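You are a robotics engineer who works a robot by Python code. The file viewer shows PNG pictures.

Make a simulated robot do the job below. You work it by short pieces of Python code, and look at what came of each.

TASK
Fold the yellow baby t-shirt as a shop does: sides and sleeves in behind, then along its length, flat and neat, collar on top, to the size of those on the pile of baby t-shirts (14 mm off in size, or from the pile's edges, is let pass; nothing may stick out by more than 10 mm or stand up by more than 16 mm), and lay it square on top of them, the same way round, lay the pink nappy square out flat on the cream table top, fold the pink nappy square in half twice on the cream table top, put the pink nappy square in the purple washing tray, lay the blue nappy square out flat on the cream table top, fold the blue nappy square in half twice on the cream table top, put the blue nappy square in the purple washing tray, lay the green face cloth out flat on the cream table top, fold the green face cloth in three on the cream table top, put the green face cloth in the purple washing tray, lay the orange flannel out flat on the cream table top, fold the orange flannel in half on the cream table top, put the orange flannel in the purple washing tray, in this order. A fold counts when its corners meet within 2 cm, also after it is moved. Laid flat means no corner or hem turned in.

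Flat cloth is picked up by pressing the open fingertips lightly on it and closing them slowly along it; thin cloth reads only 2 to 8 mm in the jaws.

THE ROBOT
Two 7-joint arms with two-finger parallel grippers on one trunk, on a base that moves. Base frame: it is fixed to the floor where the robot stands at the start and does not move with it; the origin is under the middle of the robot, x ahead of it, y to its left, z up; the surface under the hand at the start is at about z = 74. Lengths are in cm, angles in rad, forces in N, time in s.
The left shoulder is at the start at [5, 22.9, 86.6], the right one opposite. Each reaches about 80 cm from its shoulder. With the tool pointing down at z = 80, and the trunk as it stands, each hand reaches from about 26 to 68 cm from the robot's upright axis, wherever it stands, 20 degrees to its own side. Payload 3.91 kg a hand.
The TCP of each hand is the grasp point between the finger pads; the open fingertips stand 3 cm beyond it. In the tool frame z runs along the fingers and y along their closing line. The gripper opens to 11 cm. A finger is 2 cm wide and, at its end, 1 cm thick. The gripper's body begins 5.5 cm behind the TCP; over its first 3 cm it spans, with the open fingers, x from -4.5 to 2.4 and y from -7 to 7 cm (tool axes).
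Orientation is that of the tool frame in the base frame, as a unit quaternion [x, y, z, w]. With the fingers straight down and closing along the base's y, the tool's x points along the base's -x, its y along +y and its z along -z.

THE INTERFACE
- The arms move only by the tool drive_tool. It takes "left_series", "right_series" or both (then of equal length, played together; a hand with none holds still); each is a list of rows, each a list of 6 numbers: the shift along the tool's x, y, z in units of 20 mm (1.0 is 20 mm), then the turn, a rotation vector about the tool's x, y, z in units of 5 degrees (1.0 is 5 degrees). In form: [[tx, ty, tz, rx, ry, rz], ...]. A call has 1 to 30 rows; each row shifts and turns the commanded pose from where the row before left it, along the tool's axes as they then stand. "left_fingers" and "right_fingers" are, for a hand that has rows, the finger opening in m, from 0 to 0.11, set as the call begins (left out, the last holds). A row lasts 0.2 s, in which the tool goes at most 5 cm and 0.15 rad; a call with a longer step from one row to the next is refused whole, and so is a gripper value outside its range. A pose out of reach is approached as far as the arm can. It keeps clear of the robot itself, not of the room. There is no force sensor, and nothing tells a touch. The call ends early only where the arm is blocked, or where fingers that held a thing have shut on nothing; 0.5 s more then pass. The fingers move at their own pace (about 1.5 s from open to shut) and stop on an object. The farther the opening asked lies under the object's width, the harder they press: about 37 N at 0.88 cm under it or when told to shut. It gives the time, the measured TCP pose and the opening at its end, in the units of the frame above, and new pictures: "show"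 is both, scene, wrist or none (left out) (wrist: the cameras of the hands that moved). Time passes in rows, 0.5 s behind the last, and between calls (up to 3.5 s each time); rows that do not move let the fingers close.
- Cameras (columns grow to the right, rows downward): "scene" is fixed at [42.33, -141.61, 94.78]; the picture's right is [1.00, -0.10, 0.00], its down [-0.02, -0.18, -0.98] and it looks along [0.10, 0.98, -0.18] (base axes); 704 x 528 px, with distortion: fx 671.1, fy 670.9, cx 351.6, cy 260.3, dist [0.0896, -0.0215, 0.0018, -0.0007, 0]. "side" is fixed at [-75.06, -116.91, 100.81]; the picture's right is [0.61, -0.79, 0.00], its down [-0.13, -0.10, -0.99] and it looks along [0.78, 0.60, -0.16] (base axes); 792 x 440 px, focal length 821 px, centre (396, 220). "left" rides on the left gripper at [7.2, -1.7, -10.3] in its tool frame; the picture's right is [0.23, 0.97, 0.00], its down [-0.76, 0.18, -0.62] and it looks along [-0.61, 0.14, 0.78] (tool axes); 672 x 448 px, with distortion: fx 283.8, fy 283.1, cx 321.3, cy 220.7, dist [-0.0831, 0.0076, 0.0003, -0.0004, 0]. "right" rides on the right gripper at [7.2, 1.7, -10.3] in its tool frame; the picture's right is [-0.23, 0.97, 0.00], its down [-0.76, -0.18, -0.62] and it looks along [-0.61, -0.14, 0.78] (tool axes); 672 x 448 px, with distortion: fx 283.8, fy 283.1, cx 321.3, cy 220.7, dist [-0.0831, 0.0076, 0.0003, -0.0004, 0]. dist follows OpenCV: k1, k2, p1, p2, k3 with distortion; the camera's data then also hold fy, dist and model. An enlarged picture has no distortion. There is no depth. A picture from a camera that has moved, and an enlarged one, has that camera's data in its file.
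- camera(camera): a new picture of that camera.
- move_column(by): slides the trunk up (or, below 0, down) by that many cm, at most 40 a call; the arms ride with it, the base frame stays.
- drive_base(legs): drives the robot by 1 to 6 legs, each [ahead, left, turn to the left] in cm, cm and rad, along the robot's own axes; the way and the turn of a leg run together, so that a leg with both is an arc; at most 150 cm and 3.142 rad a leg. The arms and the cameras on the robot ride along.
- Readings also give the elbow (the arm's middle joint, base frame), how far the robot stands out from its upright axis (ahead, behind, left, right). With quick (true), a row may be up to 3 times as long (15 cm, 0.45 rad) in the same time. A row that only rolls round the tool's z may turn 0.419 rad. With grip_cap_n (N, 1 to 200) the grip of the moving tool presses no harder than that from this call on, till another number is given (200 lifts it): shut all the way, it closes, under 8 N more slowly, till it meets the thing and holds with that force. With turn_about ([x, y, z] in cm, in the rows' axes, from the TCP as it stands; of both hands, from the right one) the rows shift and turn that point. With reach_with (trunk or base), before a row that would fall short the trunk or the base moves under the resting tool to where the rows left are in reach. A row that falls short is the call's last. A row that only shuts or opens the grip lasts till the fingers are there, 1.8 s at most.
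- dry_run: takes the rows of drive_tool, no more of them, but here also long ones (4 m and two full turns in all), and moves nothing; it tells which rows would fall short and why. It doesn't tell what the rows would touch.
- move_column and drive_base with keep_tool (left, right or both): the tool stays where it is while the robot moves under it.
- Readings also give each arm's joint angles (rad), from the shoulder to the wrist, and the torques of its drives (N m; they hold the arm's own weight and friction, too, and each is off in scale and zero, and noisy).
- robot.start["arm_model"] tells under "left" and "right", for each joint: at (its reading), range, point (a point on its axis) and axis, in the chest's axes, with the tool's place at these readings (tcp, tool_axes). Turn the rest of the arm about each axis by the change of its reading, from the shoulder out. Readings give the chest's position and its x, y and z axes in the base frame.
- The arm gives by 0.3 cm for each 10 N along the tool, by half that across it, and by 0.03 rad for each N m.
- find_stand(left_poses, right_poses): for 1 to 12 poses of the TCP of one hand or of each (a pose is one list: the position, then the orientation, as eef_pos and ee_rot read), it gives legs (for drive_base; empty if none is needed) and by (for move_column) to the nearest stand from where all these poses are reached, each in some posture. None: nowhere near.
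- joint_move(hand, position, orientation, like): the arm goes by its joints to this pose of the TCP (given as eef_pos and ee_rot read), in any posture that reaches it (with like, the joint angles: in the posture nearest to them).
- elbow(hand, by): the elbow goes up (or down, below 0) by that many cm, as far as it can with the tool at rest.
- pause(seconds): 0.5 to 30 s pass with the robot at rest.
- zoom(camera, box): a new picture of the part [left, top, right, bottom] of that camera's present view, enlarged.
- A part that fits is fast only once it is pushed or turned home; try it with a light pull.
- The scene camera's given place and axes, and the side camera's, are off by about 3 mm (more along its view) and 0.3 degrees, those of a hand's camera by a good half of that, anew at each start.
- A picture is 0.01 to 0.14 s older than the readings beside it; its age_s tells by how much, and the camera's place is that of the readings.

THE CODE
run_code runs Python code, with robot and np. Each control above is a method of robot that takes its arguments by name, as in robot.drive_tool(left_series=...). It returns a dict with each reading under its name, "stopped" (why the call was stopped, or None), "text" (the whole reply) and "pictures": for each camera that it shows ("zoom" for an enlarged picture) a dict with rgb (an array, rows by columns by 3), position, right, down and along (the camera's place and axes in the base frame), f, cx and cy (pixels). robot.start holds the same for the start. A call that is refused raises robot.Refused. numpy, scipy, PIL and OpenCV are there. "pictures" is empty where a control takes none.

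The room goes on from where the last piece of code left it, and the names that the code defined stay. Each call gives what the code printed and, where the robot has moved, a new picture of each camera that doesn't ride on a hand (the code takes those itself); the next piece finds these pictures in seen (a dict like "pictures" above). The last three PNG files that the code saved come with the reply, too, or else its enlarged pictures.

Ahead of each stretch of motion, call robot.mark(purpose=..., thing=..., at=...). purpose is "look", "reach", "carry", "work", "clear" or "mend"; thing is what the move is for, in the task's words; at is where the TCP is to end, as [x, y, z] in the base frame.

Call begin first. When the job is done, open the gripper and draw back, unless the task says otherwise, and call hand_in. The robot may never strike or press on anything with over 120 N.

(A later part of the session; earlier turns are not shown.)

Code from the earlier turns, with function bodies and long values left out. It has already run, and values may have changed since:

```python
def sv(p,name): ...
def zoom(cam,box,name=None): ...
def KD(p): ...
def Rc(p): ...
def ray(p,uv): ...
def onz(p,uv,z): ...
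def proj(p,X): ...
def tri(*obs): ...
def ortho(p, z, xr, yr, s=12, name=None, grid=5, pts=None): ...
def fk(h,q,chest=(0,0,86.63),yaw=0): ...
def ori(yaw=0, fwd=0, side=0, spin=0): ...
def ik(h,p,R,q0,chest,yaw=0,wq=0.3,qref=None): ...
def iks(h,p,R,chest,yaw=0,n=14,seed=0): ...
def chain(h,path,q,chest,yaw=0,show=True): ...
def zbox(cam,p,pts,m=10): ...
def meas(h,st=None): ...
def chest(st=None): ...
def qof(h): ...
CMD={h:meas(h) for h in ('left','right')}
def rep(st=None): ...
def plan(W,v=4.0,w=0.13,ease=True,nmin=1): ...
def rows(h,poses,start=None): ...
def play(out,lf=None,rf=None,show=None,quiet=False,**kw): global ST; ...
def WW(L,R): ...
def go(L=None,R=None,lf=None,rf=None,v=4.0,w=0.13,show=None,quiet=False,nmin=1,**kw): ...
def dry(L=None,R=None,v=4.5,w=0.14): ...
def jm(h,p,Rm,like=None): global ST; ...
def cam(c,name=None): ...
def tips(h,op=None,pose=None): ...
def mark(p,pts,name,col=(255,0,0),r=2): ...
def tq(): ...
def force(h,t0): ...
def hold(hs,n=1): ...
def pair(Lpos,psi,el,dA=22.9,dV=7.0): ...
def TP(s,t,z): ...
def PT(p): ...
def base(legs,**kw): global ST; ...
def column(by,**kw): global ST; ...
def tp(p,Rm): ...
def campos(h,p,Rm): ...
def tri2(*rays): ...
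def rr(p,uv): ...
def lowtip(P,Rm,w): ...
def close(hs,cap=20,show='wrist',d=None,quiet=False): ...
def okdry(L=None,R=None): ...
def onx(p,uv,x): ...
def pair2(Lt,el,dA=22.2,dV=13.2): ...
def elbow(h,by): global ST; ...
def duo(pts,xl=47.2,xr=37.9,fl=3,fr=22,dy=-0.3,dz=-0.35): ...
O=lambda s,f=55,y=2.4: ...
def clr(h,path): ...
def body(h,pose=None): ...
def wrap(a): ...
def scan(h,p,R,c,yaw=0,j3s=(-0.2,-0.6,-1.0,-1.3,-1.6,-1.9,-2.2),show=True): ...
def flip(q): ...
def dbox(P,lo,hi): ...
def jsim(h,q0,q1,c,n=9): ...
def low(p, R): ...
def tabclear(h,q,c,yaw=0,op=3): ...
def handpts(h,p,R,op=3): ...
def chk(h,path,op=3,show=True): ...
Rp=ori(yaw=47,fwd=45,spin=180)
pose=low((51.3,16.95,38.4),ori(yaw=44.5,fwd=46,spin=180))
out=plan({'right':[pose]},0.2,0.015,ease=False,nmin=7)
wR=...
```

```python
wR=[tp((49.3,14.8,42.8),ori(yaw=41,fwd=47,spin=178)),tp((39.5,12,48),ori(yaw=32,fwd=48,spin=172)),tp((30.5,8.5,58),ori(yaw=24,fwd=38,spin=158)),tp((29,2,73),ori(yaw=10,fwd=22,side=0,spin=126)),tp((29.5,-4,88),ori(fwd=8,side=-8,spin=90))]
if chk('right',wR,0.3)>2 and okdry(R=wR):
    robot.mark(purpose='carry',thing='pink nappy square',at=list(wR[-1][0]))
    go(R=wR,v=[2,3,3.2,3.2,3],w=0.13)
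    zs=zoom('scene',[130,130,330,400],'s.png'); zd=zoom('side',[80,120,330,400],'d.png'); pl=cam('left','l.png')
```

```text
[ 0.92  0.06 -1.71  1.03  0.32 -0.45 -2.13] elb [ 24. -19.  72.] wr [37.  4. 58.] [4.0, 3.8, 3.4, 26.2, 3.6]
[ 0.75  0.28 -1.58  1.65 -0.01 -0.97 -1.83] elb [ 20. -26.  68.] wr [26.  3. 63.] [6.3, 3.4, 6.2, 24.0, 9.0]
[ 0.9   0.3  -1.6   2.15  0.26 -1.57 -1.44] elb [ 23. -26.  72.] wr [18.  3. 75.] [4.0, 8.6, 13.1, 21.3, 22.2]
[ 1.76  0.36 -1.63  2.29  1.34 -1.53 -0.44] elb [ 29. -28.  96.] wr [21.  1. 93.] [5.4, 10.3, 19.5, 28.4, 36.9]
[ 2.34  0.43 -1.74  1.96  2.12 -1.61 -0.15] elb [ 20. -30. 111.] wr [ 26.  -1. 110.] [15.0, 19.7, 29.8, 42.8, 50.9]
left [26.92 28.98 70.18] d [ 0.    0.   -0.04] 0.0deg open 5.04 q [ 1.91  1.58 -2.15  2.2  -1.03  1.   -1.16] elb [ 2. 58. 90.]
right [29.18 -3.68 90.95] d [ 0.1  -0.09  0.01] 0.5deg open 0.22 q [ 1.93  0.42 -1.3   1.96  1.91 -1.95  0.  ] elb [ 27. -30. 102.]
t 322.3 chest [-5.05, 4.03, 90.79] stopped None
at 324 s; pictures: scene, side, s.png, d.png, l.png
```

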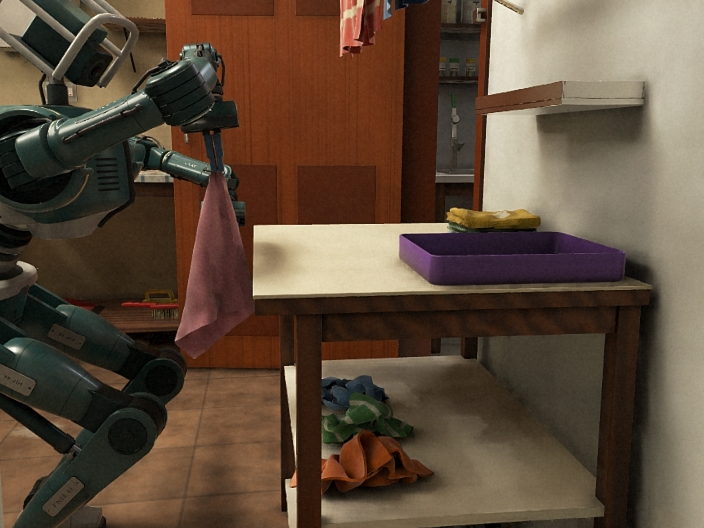

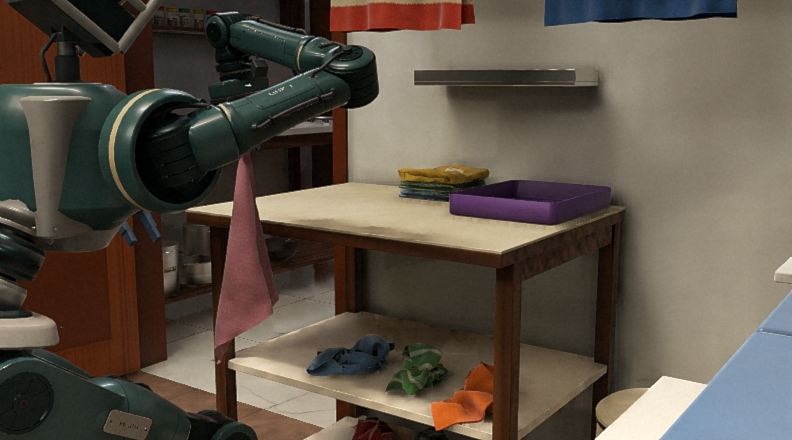

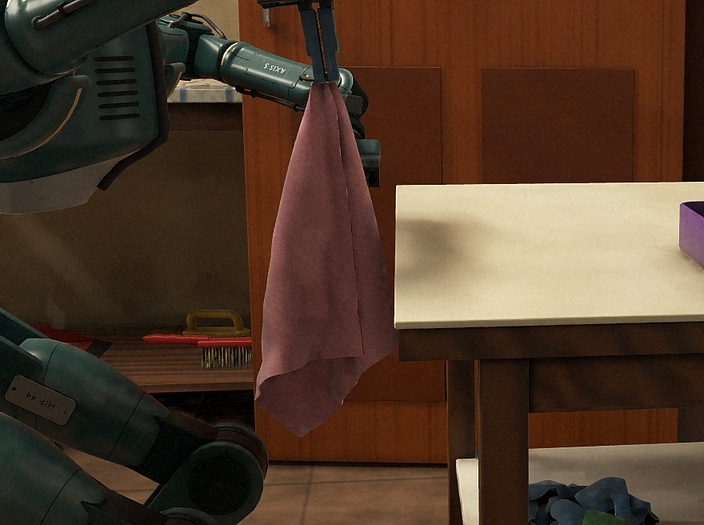

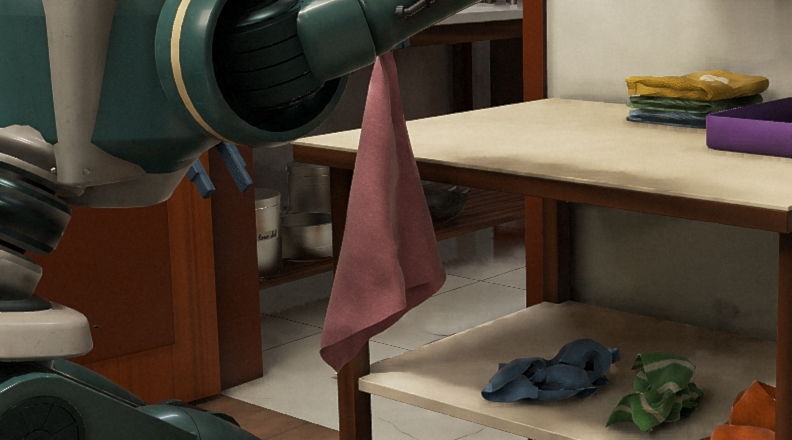

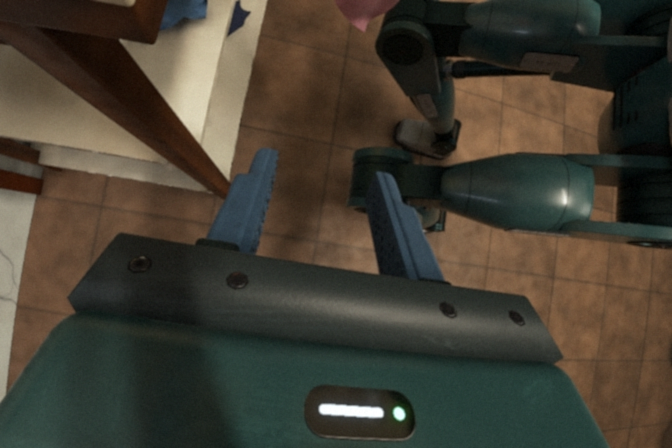

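```python
wL=[tp((28.5,14,62),ori(side=-72,spin=90))]
if chk('left',wL,5)>2 and okdry(L=wL):
    robot.mark(purpose='reach',thing='pink nappy square',at=[30,2,61])
    go(L=wL,v=3.5,w=0.13)
    zs=zoom('scene',[130,200,290,380],'s.png'); zd=zoom('side',[170,230,330,380],'d.png'); pl=cam('left','l.png')
```

```text
[ 0.99  1.2  -1.67  1.98 -0.36  0.61 -1.96] elb [11. 55. 83.] wr [29. 35. 69.] [2.8, 5.4, 5.0, 58.7, 24.5]
left [28.52 16.84 62.92] d [ 0.02 -0.01 -0.01] 0.4deg open 5.04 q [ 1.23  1.17 -1.96  1.98 -0.16  0.59 -2.13] elb [13. 55. 86.]
right [29.18 -3.67 90.97] d [ 0.1  -0.08  0.03] 0.2deg open 0.22 q [ 1.93  0.42 -1.3   1.96  1.91 -1.95  0.01] elb [ 27. -30. 102.]
t 329.1 chest [-5.05, 4.03, 90.79] stopped None
at 329 s; pictures: scene, side, s.png, d.png, l.png
```

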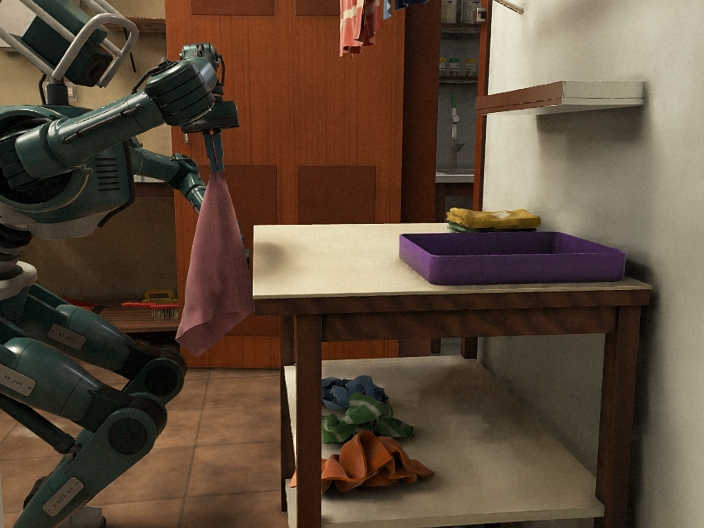

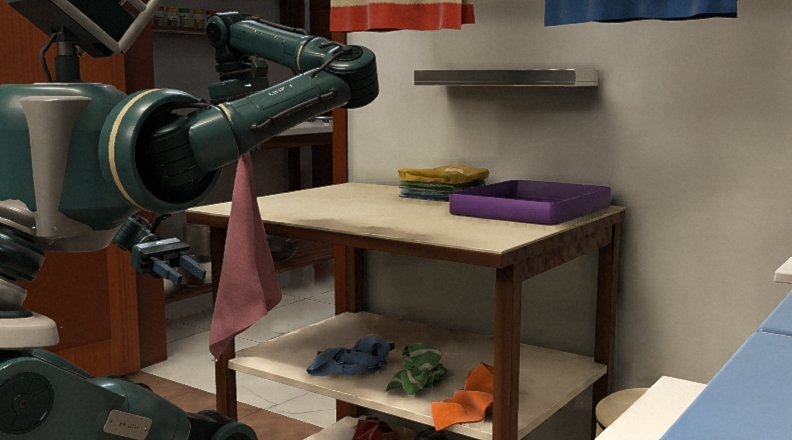

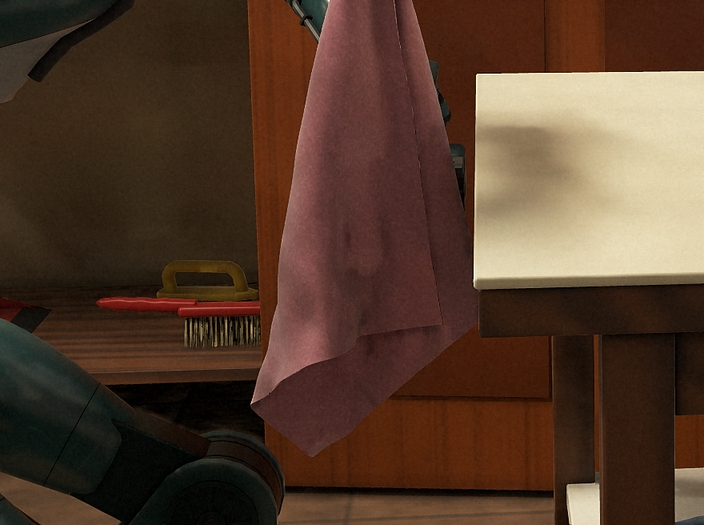

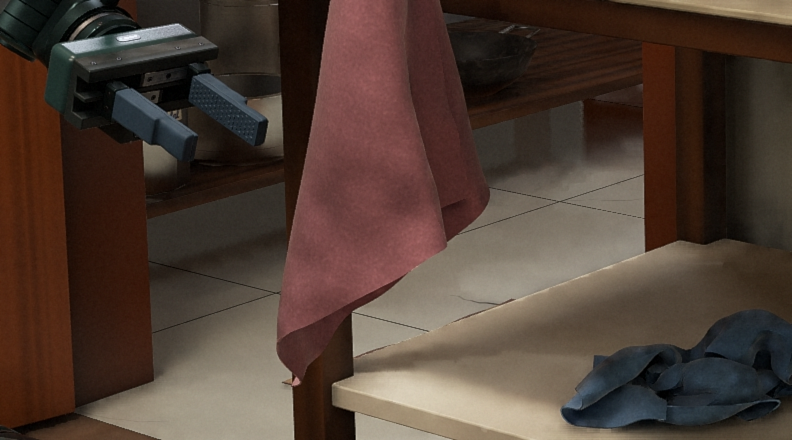

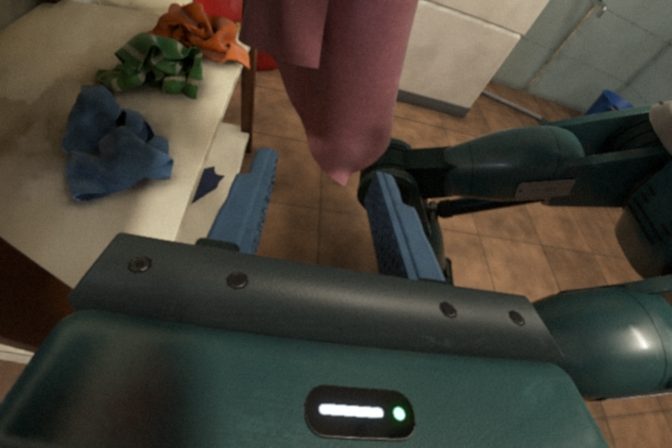

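```python
pr=cam('right','r.png')
zl=zoom('left',[220,0,430,140],'a.png')
G=meas('right')[0]+meas('right')[1]@np.array([0,0,2.0])
C=tri((zs,(312,457)),(zd,(297,387)),(pl,(344,186)))
print('G',G,'C',C,np.linalg.norm(C[0]-G))
for uv in [(447,245),(465,228),(442,205)]:
    D=tri((zs,(441,325)),(zd,uv)); print('D',D,np.linalg.norm(D[0]-G))
d=ray(pl,(319,68))[0]; o=np.array(pl['position'])
for t in (22,24,26,28,30): p=o+t*d; print(t,p.round(1),np.linalg.norm(p-G).round(1))
```

```text
G [29.45731709 -3.93858697 89.00761465] C (array([23.23,  1.68, 48.22]), [0.57, 0.36, 0.44]) 41.64105553820328
D (array([32.62, -2.98, 58.03]), [1.26, 1.26]) 31.15339566478725
D (array([32.8 , -4.59, 58.92]), [0.78, 0.78]) 30.279736180670117
D (array([32.78, -2.6 , 59.29]), [0.08, 0.08]) 29.932735544304517
22 [29.5  4.9 62.9] 27.6
24 [29.5  3.1 62. ] 28.0
26 [29.4  1.4 61. ] 28.5
28 [29.4 -0.4 60.1] 29.1
30 [29.3 -2.2 59.2] 29.9
at 329 s; pictures: r.png, a.png
```

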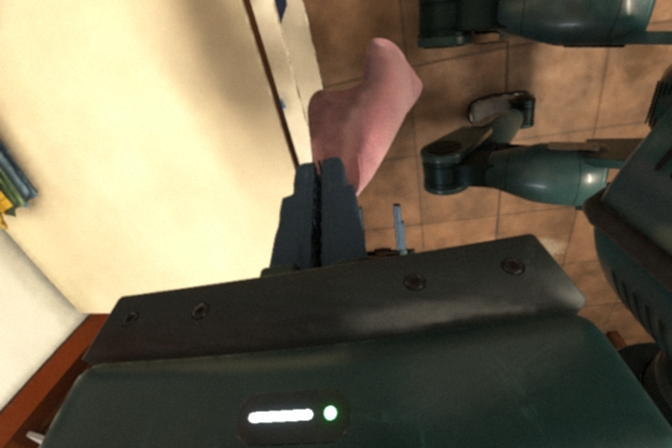

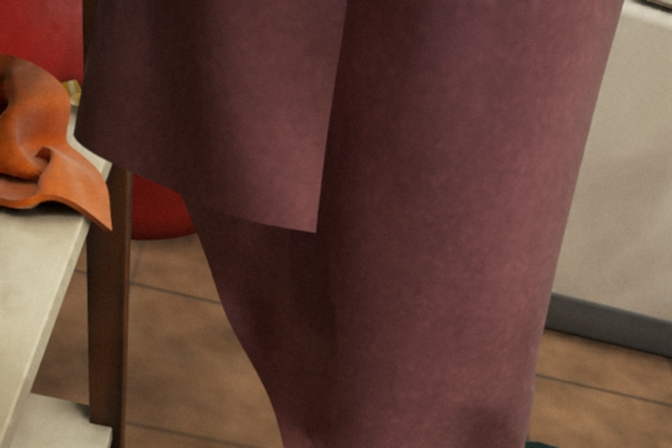

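```python
wL=[tp((27.5,8.5,61.5),ori(yaw=18,side=-68,spin=90))]
wR=[tp((29.5,-4,88),ori(yaw=-25,fwd=8,side=-8,spin=90))]
if chk('left',wL,5)>2 and okdry(L=wL,R=wR):
    go(L=wL,R=wR,lf=4,v=1.5,w=0.06)
    zs=zoom('scene',[130,200,290,380],'s.png'); zd=zoom('side',[170,230,330,380],'d.png'); pl2=cam('left','l.png')
```

```text
[ 0.94  1.13 -1.75  2.26 -0.28 -0.04 -1.99] elb [12. 54. 82.] wr [21. 28. 70.] [6.0, 9.0, 9.1, 53.9, 24.7]
left [26.65 11.17 62.68] d [0.01 0.02 0.06] 0.3deg open 4.03 q [ 0.93  1.14 -1.73  2.26 -0.04 -0.03 -2.23] elb [12. 54. 82.]
right [29.4  -3.53 90.99] d [ 0.1  -0.08  0.05] 0.2deg open 0.22 q [ 2.2   0.41 -1.61  1.89  2.09 -1.77  0.31] elb [ 23. -30. 108.]
t 331.3 chest [-5.05, 4.04, 90.72] stopped None
at 331 s; pictures: scene, side, s.png, d.png, l.png
```

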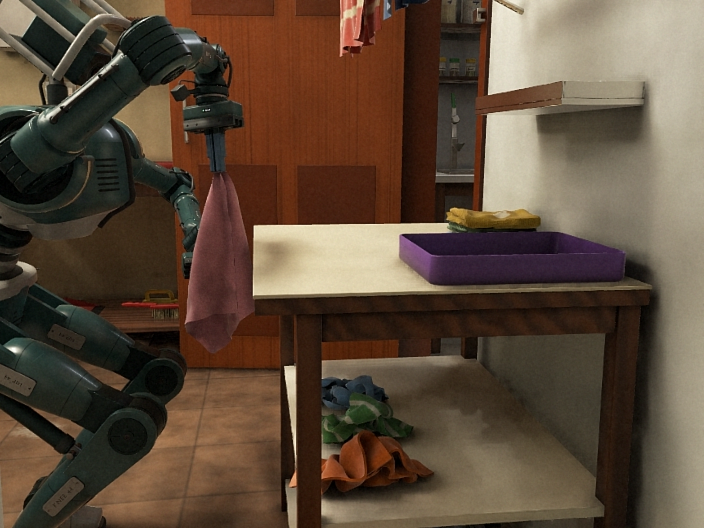

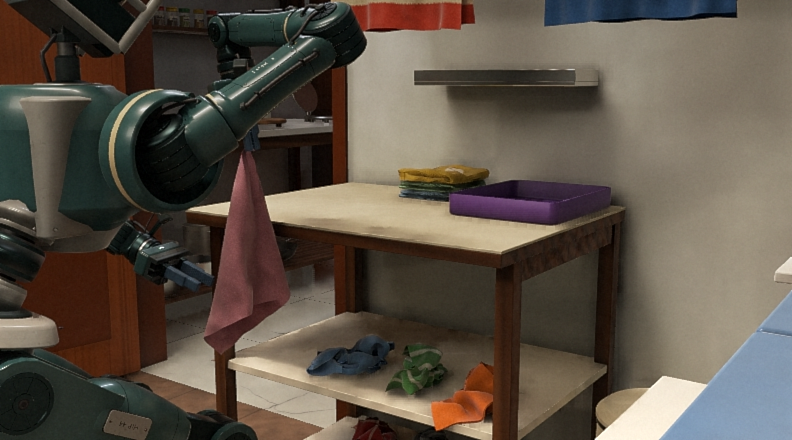

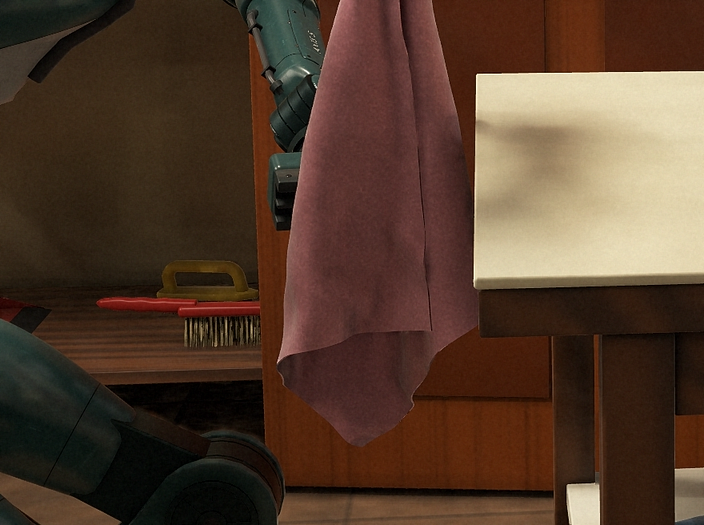

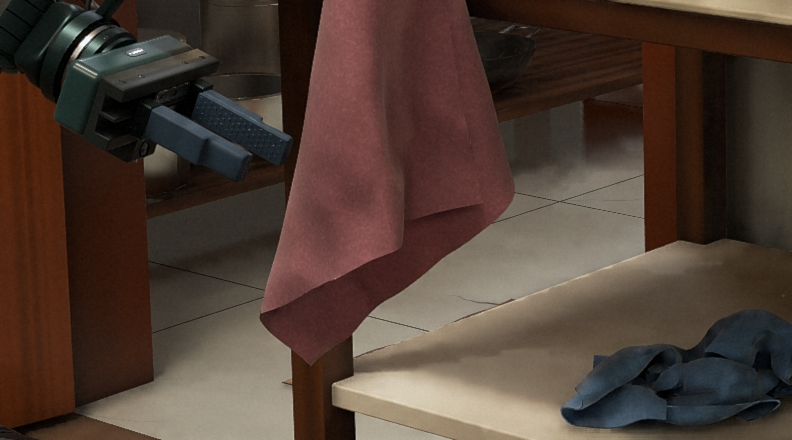

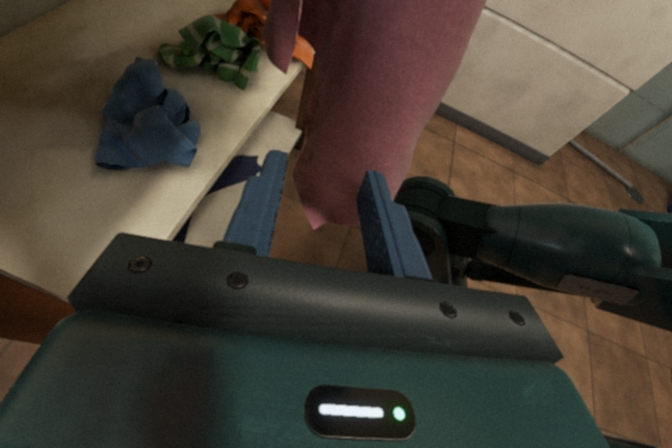

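```python
ST=robot.pause(seconds=2.0)
pl3=cam('left','l.png'); zl=zoom('left',[220,0,400,120],'a.png'); zs=zoom('scene',[130,200,290,380]); zd=zoom('side',[170,230,330,380],'d.png')
G=meas('right')[0]+meas('right')[1]@np.array([0,0,2.0])
def along(p,uv,G,ts):
    d=ray(p,uv)[0]; o=np.array(p['position'])
    for t in ts: q=o+t*d; print(t,q.round(1),np.linalg.norm(q-G).round(1))
along(pl2,(286,72),G,(18,20,22,24,26))
```

```text
18 [31.9  4.3 63.4] 27.1
20 [32.6  2.8 62.3] 27.8
22 [33.2  1.2 61.2] 28.6
24 [33.8 -0.3 60.1] 29.5
26 [34.5 -1.8 59. ] 30.5
at 333 s; pictures: scene, side, l.png, a.png, d.png
```

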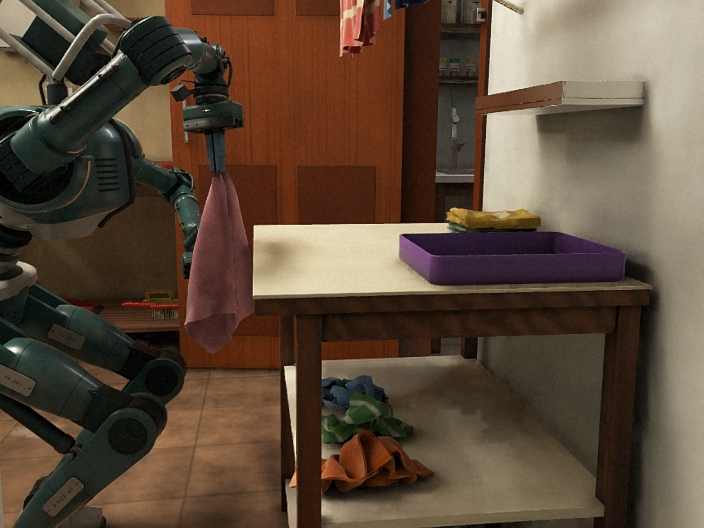

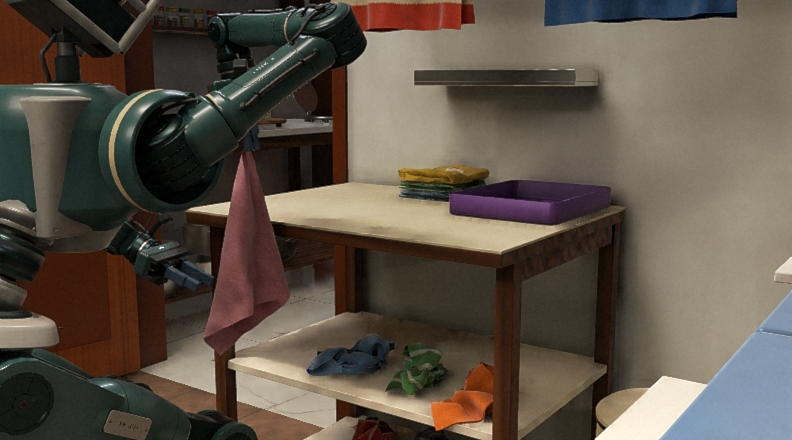

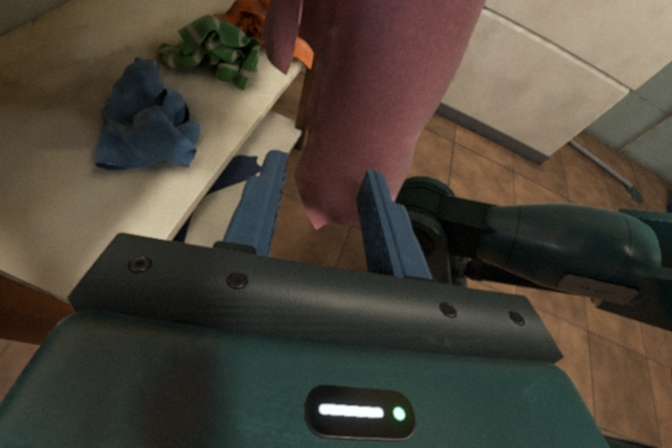

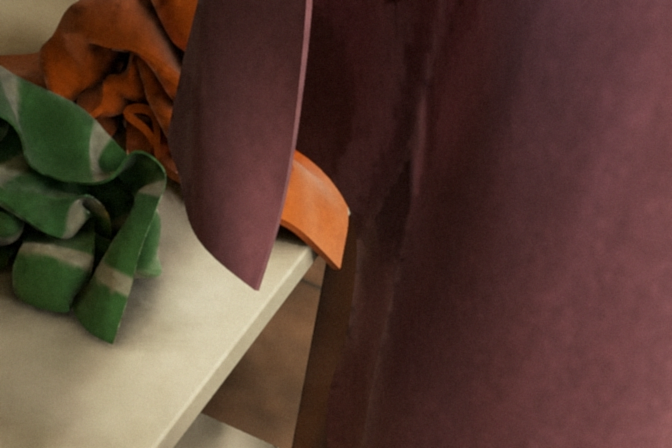

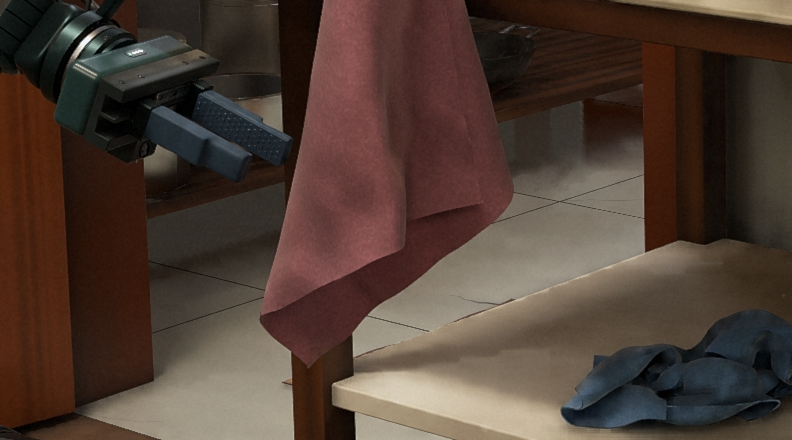

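```python
Rq=ori(yaw=27,side=-76,spin=90)
B=np.array([33.7,-0.3,60.1])
wL=[tp(B+np.array([0,0,1.0])-2.0*Rq[:,2],Rq)]
if chk('left',wL+[tp(B+np.array([0,0,1.0])+2.2*Rq[:,2],Rq)],4)>1.5 and okdry(L=wL):
    go(L=wL,v=2.0,w=0.08)
    pl4=cam('left','l.png'); zl4=zoom('left',[220,60,420,193],'a.png')
```

```text
[ 0.63  0.84 -1.41  2.11 -0.35 -0.21 -2.  ] elb [14. 48. 73.] wr [23. 20. 67.] [3.6, 5.6, 8.5, 45.5, 23.1]
[ 0.71  0.7  -1.48  1.99 -0.39 -0.25 -1.93] elb [17. 45. 72.] wr [25. 17. 66.] [1.9, 4.1, 9.4, 41.5, 21.7]
left [31.52  3.99 62.39] d [ 0.02 -0.03  0.08] 0.2deg open 4.03 q [ 0.57  0.83 -1.35  2.11 -0.2  -0.2  -2.18] elb [13. 48. 72.]
right [29.39 -3.54 90.98] d [ 0.09 -0.09  0.04] 0.2deg open 0.22 q [ 2.2   0.41 -1.61  1.89  2.09 -1.77  0.3 ] elb [ 23. -30. 108.]
t 334.9 chest [-5.05, 4.04, 90.72] stopped None
at 336 s; pictures: scene, side, l.png, a.png
```

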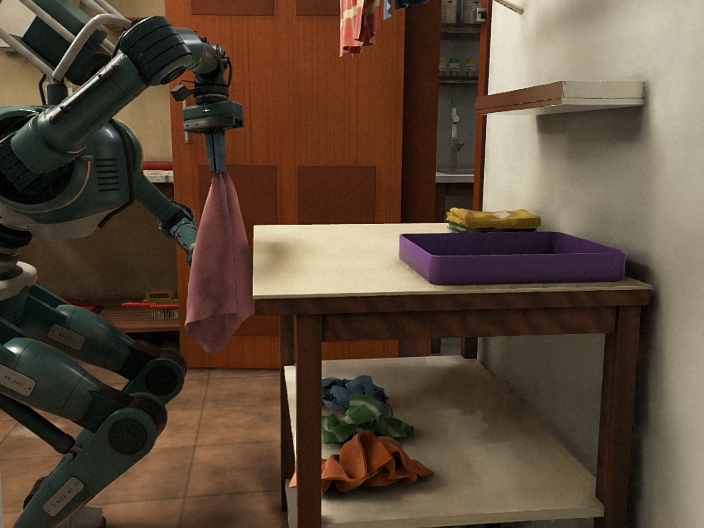

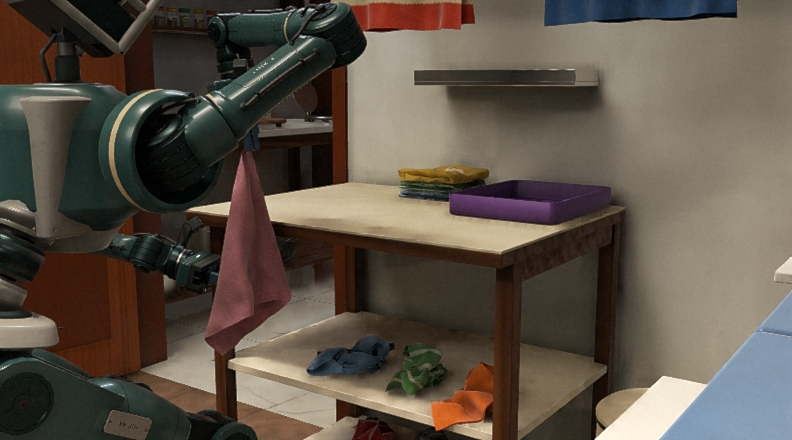

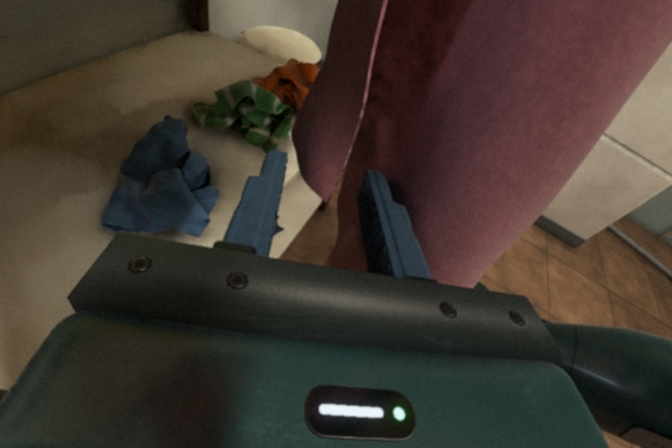

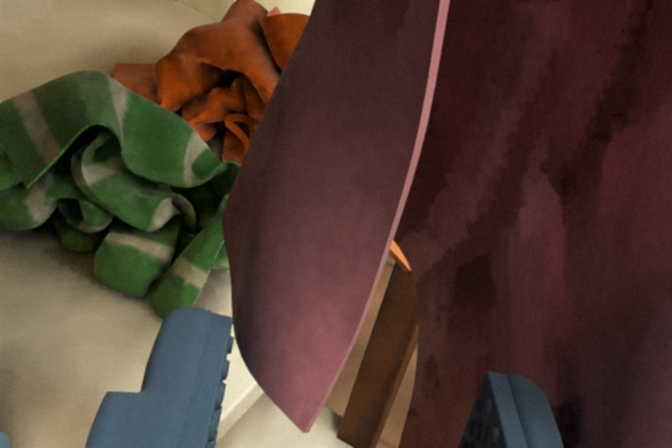

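```python
Bt=tri((zl,(259,289)),(zl4,(307,433))); print(Bt, np.linalg.norm(Bt[0]-G))
p,R=meas('left'); print('in tool',(R.T@(Bt[0]-p)).round(2))
```

```text
(array([32.2 ,  3.76, 62.73]), [0.11, 0.11]) 27.51522340476307
in tool [ 0.45 -0.5   0.42]
at 336 s; pictures: none, as the robot has not moved
```

```python
p,R=CMD['left']
p1=p+R@np.array([1.55,-0.45,-0.1])
go(L=[(p1,R)],v=0.8,quiet=True)
close(['left'],cap=30)
pl=cam('left','l.png'); zl4=zoom('left',[220,60,420,260],'a.png')
```

```text
left [31.99  3.94 63.92] d [-0.03 -0.04  0.08] 0.2deg open 0.2 q [ 0.64  0.84 -1.38  2.13 -0.16 -0.23 -2.17] elb [14. 48. 73.]
right [29.39 -3.54 90.98] d [ 0.09 -0.09  0.04] 0.2deg open 0.22 q [ 2.2   0.41 -1.61  1.89  2.09 -1.77  0.3 ] elb [ 23. -30. 108.]
t 340.9 chest [-5.05, 4.04, 90.72] stopped None
at 341 s; pictures: scene, side, l.png, a.png
```

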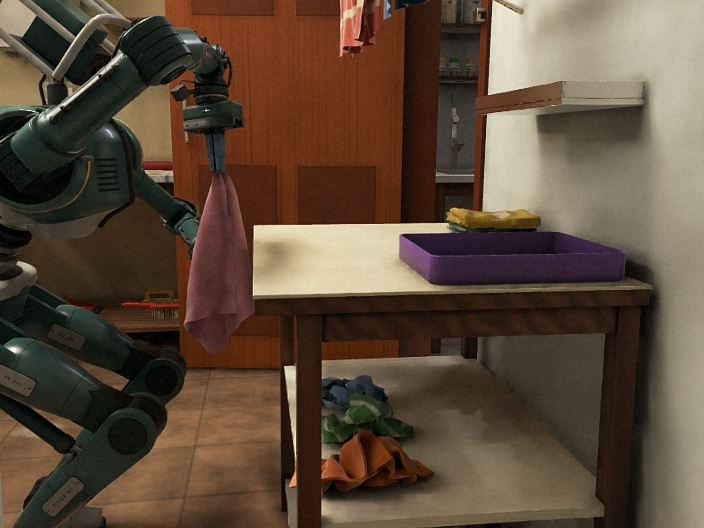

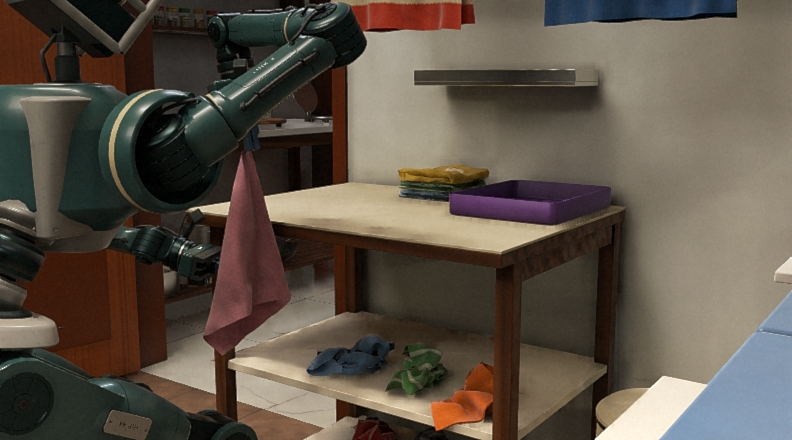

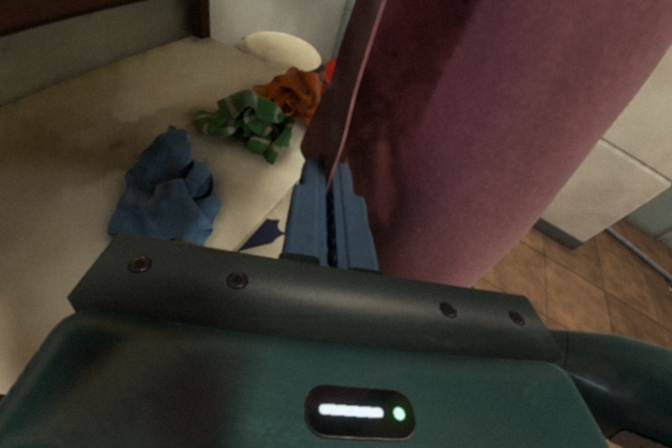

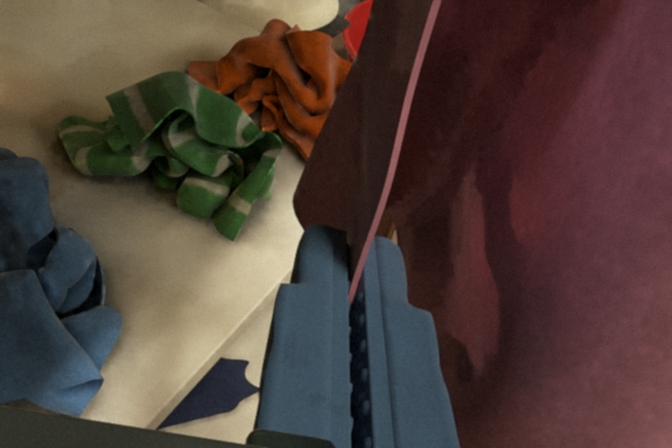

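```python
wL=[tp((30.5,4.5,67),ori(yaw=18,side=-68,spin=90)),tp((29.5,10.5,75),ori(yaw=8,side=-42,fwd=3,spin=90)),tp((29.5,14.2,82),ori(side=-2,fwd=3,spin=90))]
wR=[tp((29.3,-6.5,87),ori(yaw=-18,fwd=7,side=-9,spin=90)),tp((29.3,-10.5,84.5),ori(yaw=-8,fwd=5,side=-12,spin=90)),tp((29.5,-12.2,82),ori(fwd=3,side=-16,spin=90))]
print([np.linalg.norm((a[0]+1.8*a[1][:,2])-(b[0]+1.8*b[1][:,2])).round(1) for a,b in zip(wL,wR)])
if chk('left',wL,0.3)>1.5 and chk('right',wR,0.3)>1.5 and okdry(L=wL,R=wR):
    robot.mark(purpose='work',thing='pink nappy square',at=list(wL[-1][0]))
    go(L=wL,R=wR,v=3,w=0.12)
    zd=zoom('side',[130,130,370,380],'d.png'); pl=cam('left','l.png'); pr=cam('right','r.png')
```

```text
[np.float64(23.9), np.float64(23.6), np.float64(26.1)]
[ 1.28  1.   -1.88  2.3   0.08 -0.17 -2.11] elb [18. 52. 85.] wr [24. 24. 75.] [1.6, 6.4, 7.5, 49.4, 29.5]
[ 2.44  0.75 -2.55  2.45  1.55 -0.21 -2.98] elb [ 17.  47. 107.] wr [24. 24. 90.] [5.6, 10.6, 10.9, 54.4, 37.0]
[ 1.54  0.53 -1.04  2.18  1.78 -1.99 -2.98] elb [28. 41. 91.] wr [ 26.  14. 104.] [10.4, 15.8, 16.4, 55.1, 45.5]
[ 2.36  0.47 -1.82  1.97  2.17 -1.62  0.09] elb [ 20. -31. 111.] wr [ 28.  -2. 109.] [14.1, 18.9, 31.5, 41.5, 49.9]
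[ 2.36  0.57 -1.9   2.06  2.11 -1.6  -0.11] elb [ 19. -34. 110.] wr [ 28.  -6. 106.] [11.9, 16.9, 33.6, 37.2, 47.5]
[ 2.33  0.57 -1.95  2.1   2.04 -1.6  -0.24] elb [ 20. -34. 109.] wr [ 28.  -6. 103.] [9.7, 14.9, 32.8, 34.8, 45.0]
left hand would fall short: row 5, 6, 7, 8, 9, 10 (row 5: joint 3, 7 at its end (1 is at the shoulder); short by 2.0 cm and 0.087 rad; another posture of the arm reaches the last pose; with reach_with the robot looks for a place from which the rows are in reach)
at 341 s; pictures: scene, side
```

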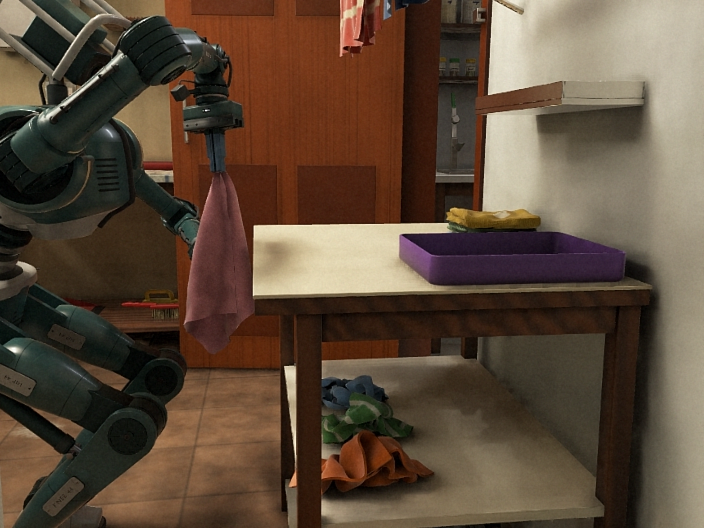

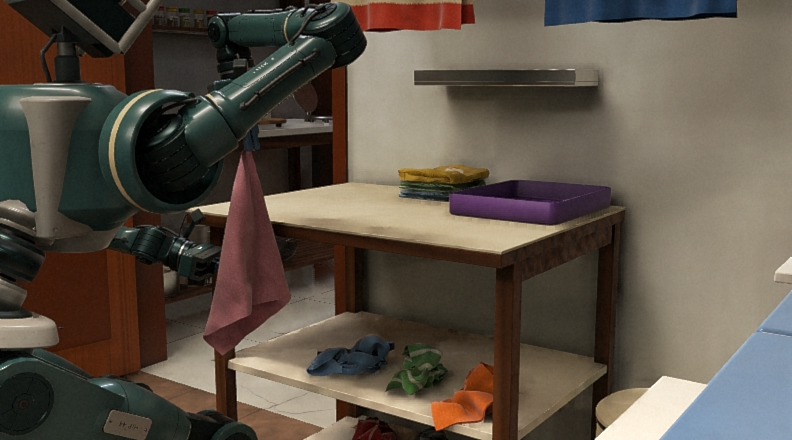

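```python
wL=[tp((28,5.5,64.5),ori(yaw=0,side=-72,spin=90)),tp((28,11,74),ori(yaw=-3,side=-42,fwd=0,spin=90)),tp((29.5,14.2,82),ori(side=-2,fwd=3,spin=90))]
wR=[tp((28.8,-5.0,87.5),ori(yaw=-18,fwd=7,side=-9,spin=90)),tp((28.8,-10.5,84.5),ori(yaw=-8,fwd=5,side=-12,spin=90)),tp((29.5,-12.2,82),ori(fwd=3,side=-16,spin=90))]
print([np.linalg.norm((a[0]+1.8*a[1][:,2])-(b[0]+1.8*b[1][:,2])).round(1) for a,b in zip(wL,wR)])
if chk('left',wL,0.3)>1.5 and chk('right',wR,0.3,show=False)>1.5 and okdry(L=wL,R=wR):
    robot.mark(purpose='work',thing='pink nappy square',at=list(wL[-1][0]))
    go(L=wL,R=wR,v=3,w=0.12)
    zd=zoom('side',[130,130,370,380],'d.png'); pl=cam('left','l.png'); pr=cam('right','r.png')
```

```text
[np.float64(26.4), np.float64(24.5), np.float64(26.1)]
[ 1.1   1.01 -1.74  2.1  -0.51  0.34 -1.7 ] elb [16. 52. 82.] wr [28. 26. 71.] [1.5, 6.0, 5.8, 50.9, 27.4]
[ 1.64  1.09 -1.67  2.3  -1.22  0.86 -0.54] elb [17. 53. 92.] wr [29. 26. 90.] [4.8, 9.5, 9.4, 55.8, 37.0]
[ 2.18  0.67 -1.76  2.12 -1.11  1.46 -0.16] elb [ 22.  44. 105.] wr [ 28.  15. 104.] [9.3, 14.4, 14.8, 55.6, 44.9]
at 341 s; pictures: none, as the robot has not moved
```

```python
wL[0]=tp((26.8,5.5,64.5),ori(yaw=2,side=-72,spin=90)); wL[1]=tp((27.3,11,74),ori(yaw=-2,side=-42,fwd=0,spin=90))
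if chk('left',wL,0.3)>2 and okdry(L=wL,R=wR):
    robot.mark(purpose='work',thing='pink nappy square',at=list(wL[-1][0]))
    go(L=wL,R=wR,v=3,w=0.12)
    zd=zoom('side',[130,130,370,380],'d.png'); pl=cam('left','l.png'); pr=cam('right','r.png')
```

```text
[ 1.1   1.04 -1.77  2.16 -0.49  0.26 -1.74] elb [16. 52. 82.] wr [26. 26. 71.] [3.1, 7.7, 7.4, 51.2, 27.9]
[ 1.66  1.1  -1.68  2.33 -1.24  0.85 -0.49] elb [16. 53. 92.] wr [28. 26. 90.] [5.0, 10.0, 9.9, 56.0, 37.3]
[ 2.18  0.67 -1.76  2.12 -1.11  1.46 -0.16] elb [ 22.  44. 105.] wr [ 28.  15. 104.] [9.3, 14.4, 14.8, 55.6, 44.9]
left [29.33 14.37 85.02] d [-0.01  0.07  0.03] 0.3deg open 0.2 q [ 2.62  0.5  -2.25  2.12 -0.82  1.12 -0.41] elb [ 15.  40. 114.]
right [ 29.47 -11.47  84.89] d [ 0.13 -0.1   0.01] 0.3deg open 0.22 q [ 2.1   0.63 -1.7   2.1   1.93 -1.79 -0.16] elb [ 22. -36. 104.]
t 344.4 chest [-5.05, 4.04, 90.77] stopped None
at 346 s; pictures: scene, side, d.png, l.png, r.png
```

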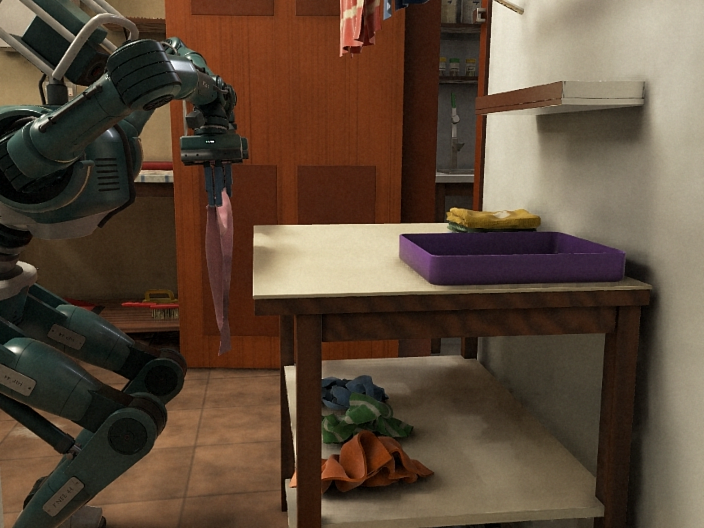

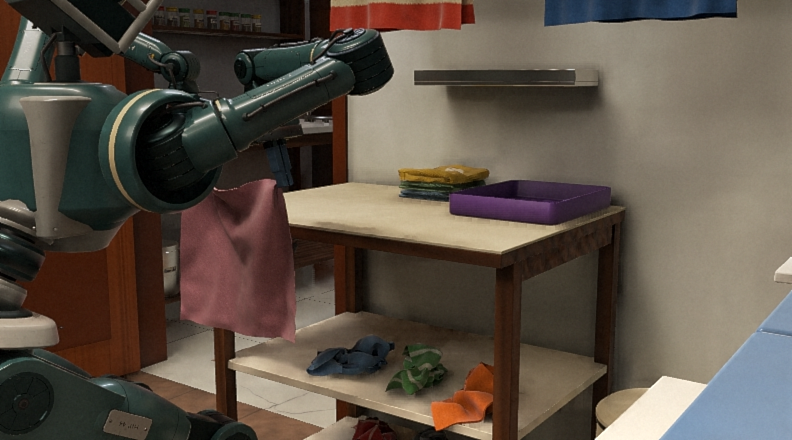

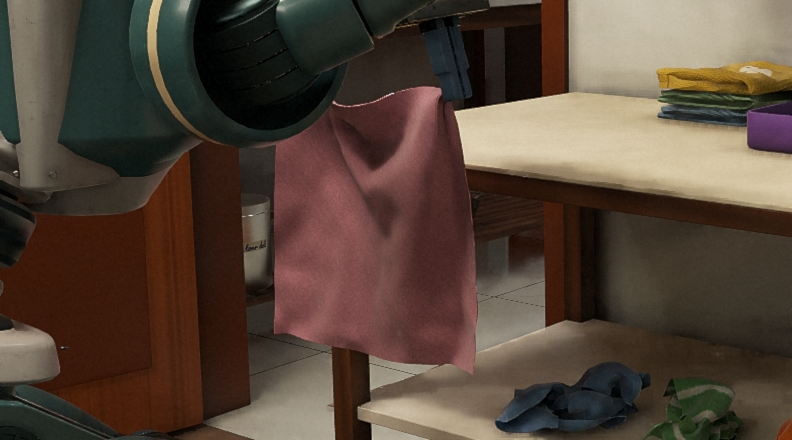

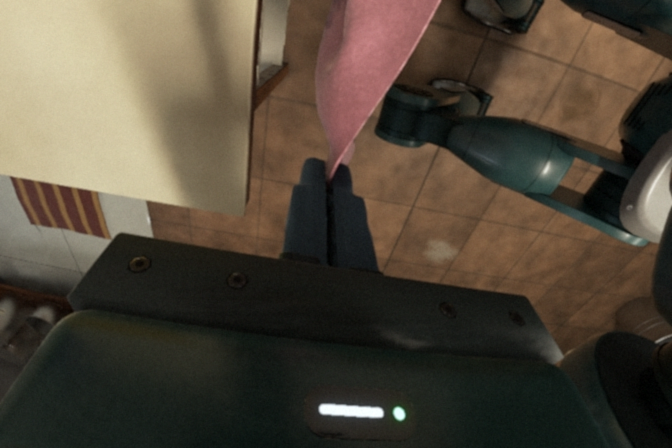

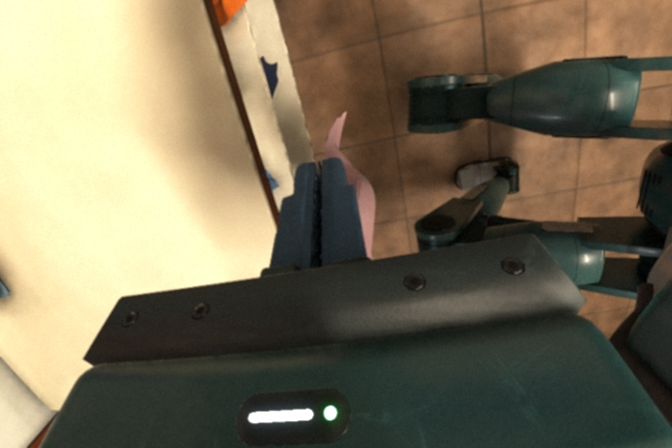

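```python
a=onx(zd,(274,333),30.5); b=onx(zd,(473,375),31.0); print(a,b,np.linalg.norm(a-b))
print(onx(zd,(442,90),29.5))
def pair(x,z,yl,yr,fwd=0,sl=0,sr=0,yaw=0):
    return tp((x,yl,z),ori(yaw=yaw,fwd=fwd,side=sl,spin=90)),tp((x,yr,z),ori(yaw=yaw,fwd=fwd,side=sr,spin=90))
c=np.array([7,2,90.8])
for h,i in (('left',0),('right',1)):
    chain(h,[pair(x,z,12.8,-15,f,0,-14)[i] for x,z,f in [(41.5,82,3),(52,80,0),(62,77.5,0),(68.5,74.6,0)]],qof(h),c)
```

```text
[30.5 21.  51.8] [ 31.  -11.7  52.9] 32.722316543912356
[29.5 -9.6 83.4]
[41. 13. 85.] [ 2.31  0.62 -1.9   2.11 -1.05  1.39 -0.22] err 0.0 0.0 elb [ 32.  41. 108.]
[52. 13. 83.] [ 2.08  0.52 -1.89  1.7  -1.14  1.48 -0.48] err 0.0 0.0 elb [ 37.  39. 104.]
[62. 13. 80.] [ 1.92  0.34 -1.88  1.23 -1.2   1.51 -0.75] err 0.0 0.0 elb [ 40.  34. 101.]
[68. 13. 78.] [ 1.78  0.15 -1.86  0.77 -1.24  1.55 -0.99] err 0.0 0.0 elb [42. 28. 97.]
[ 41. -14.  85.] [ 2.31  0.65 -1.92  2.13  2.02 -1.62 -0.24] err 0.0 0.0 elb [ 32. -38. 108.]
[ 52. -14.  83.] [ 2.16  0.51 -2.01  1.72  1.94 -1.61 -0.51] err 0.0 0.0 elb [ 36. -35. 106.]
[ 62. -14.  80.] [ 1.98  0.34 -2.    1.25  1.86 -1.62 -0.77] err 0.0 0.0 elb [ 40. -30. 102.]
[ 68. -14.  78.] [ 1.81  0.17 -1.96  0.79  1.77 -1.63 -1.  ] err 0.0 0.0 elb [ 42. -24.  97.]
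at 346 s; pictures: none, as the robot has not moved
```

```python
robot.mark(purpose='work',thing='pink nappy square',at=[68.2,12.5,77.6])
base([[12.0,-2.3,0.011]])
yc=(CMD['left'][0][1]+CMD['right'][0][1]-0.83)/2; print('yc',yc)
W=[pair(x,z,yc+13.75,yc-13.75,f,0,-14) for x,z,f in [(46,81,1),(54,79.2,0),(62,77.2,0),(67,75.8,0)]]
wL=[w[0] for w in W]; wR=[w[1] for w in W]
if okdry(L=wL,R=wR):
    go(L=wL,R=wR,v=[1.8,2.6,2.6,1.6])
    pl=cam('left','l.png'); pr=cam('right','r.png'); zd=zoom('side',[200,120,470,270],'d.png')
```

```text
[6.41, 1.68, 0.003] [40.0, 30.0, 43.0, 46.0]
left [41.18 12.29 84.97] d [0. 0. 0.] 0.0deg open 0.2 q [ 2.62  0.5  -2.25  2.12 -0.82  1.11 -0.41] elb [ 27.  38. 114.]
right [ 41.6  -13.49  84.88] d [0. 0. 0.] 0.0deg open 0.22 q [ 2.09  0.63 -1.7   2.1   1.93 -1.79 -0.16] elb [ 35. -38. 104.]
t 347.2 chest [6.91, 1.61, 90.78] stopped None
yc -1.0150000000000006
left [67.   12.71 78.79] d [ 0.   -0.02 -0.01] 0.2deg open 0.2 q [ 1.94  0.16 -2.16  0.9  -0.96  1.43 -0.99] elb [ 41.  28. 101.]
right [ 66.96 -13.98  78.66] d [-0.04  0.06 -0.05] 0.2deg open 0.22 q [ 1.79  0.22 -1.82  0.9   1.67 -1.7  -0.93] elb [ 42. -26.  97.]
t 351.5 chest [6.96, 1.61, 90.69] stopped None
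at 352 s; pictures: scene, side, l.png, r.png, d.png
```

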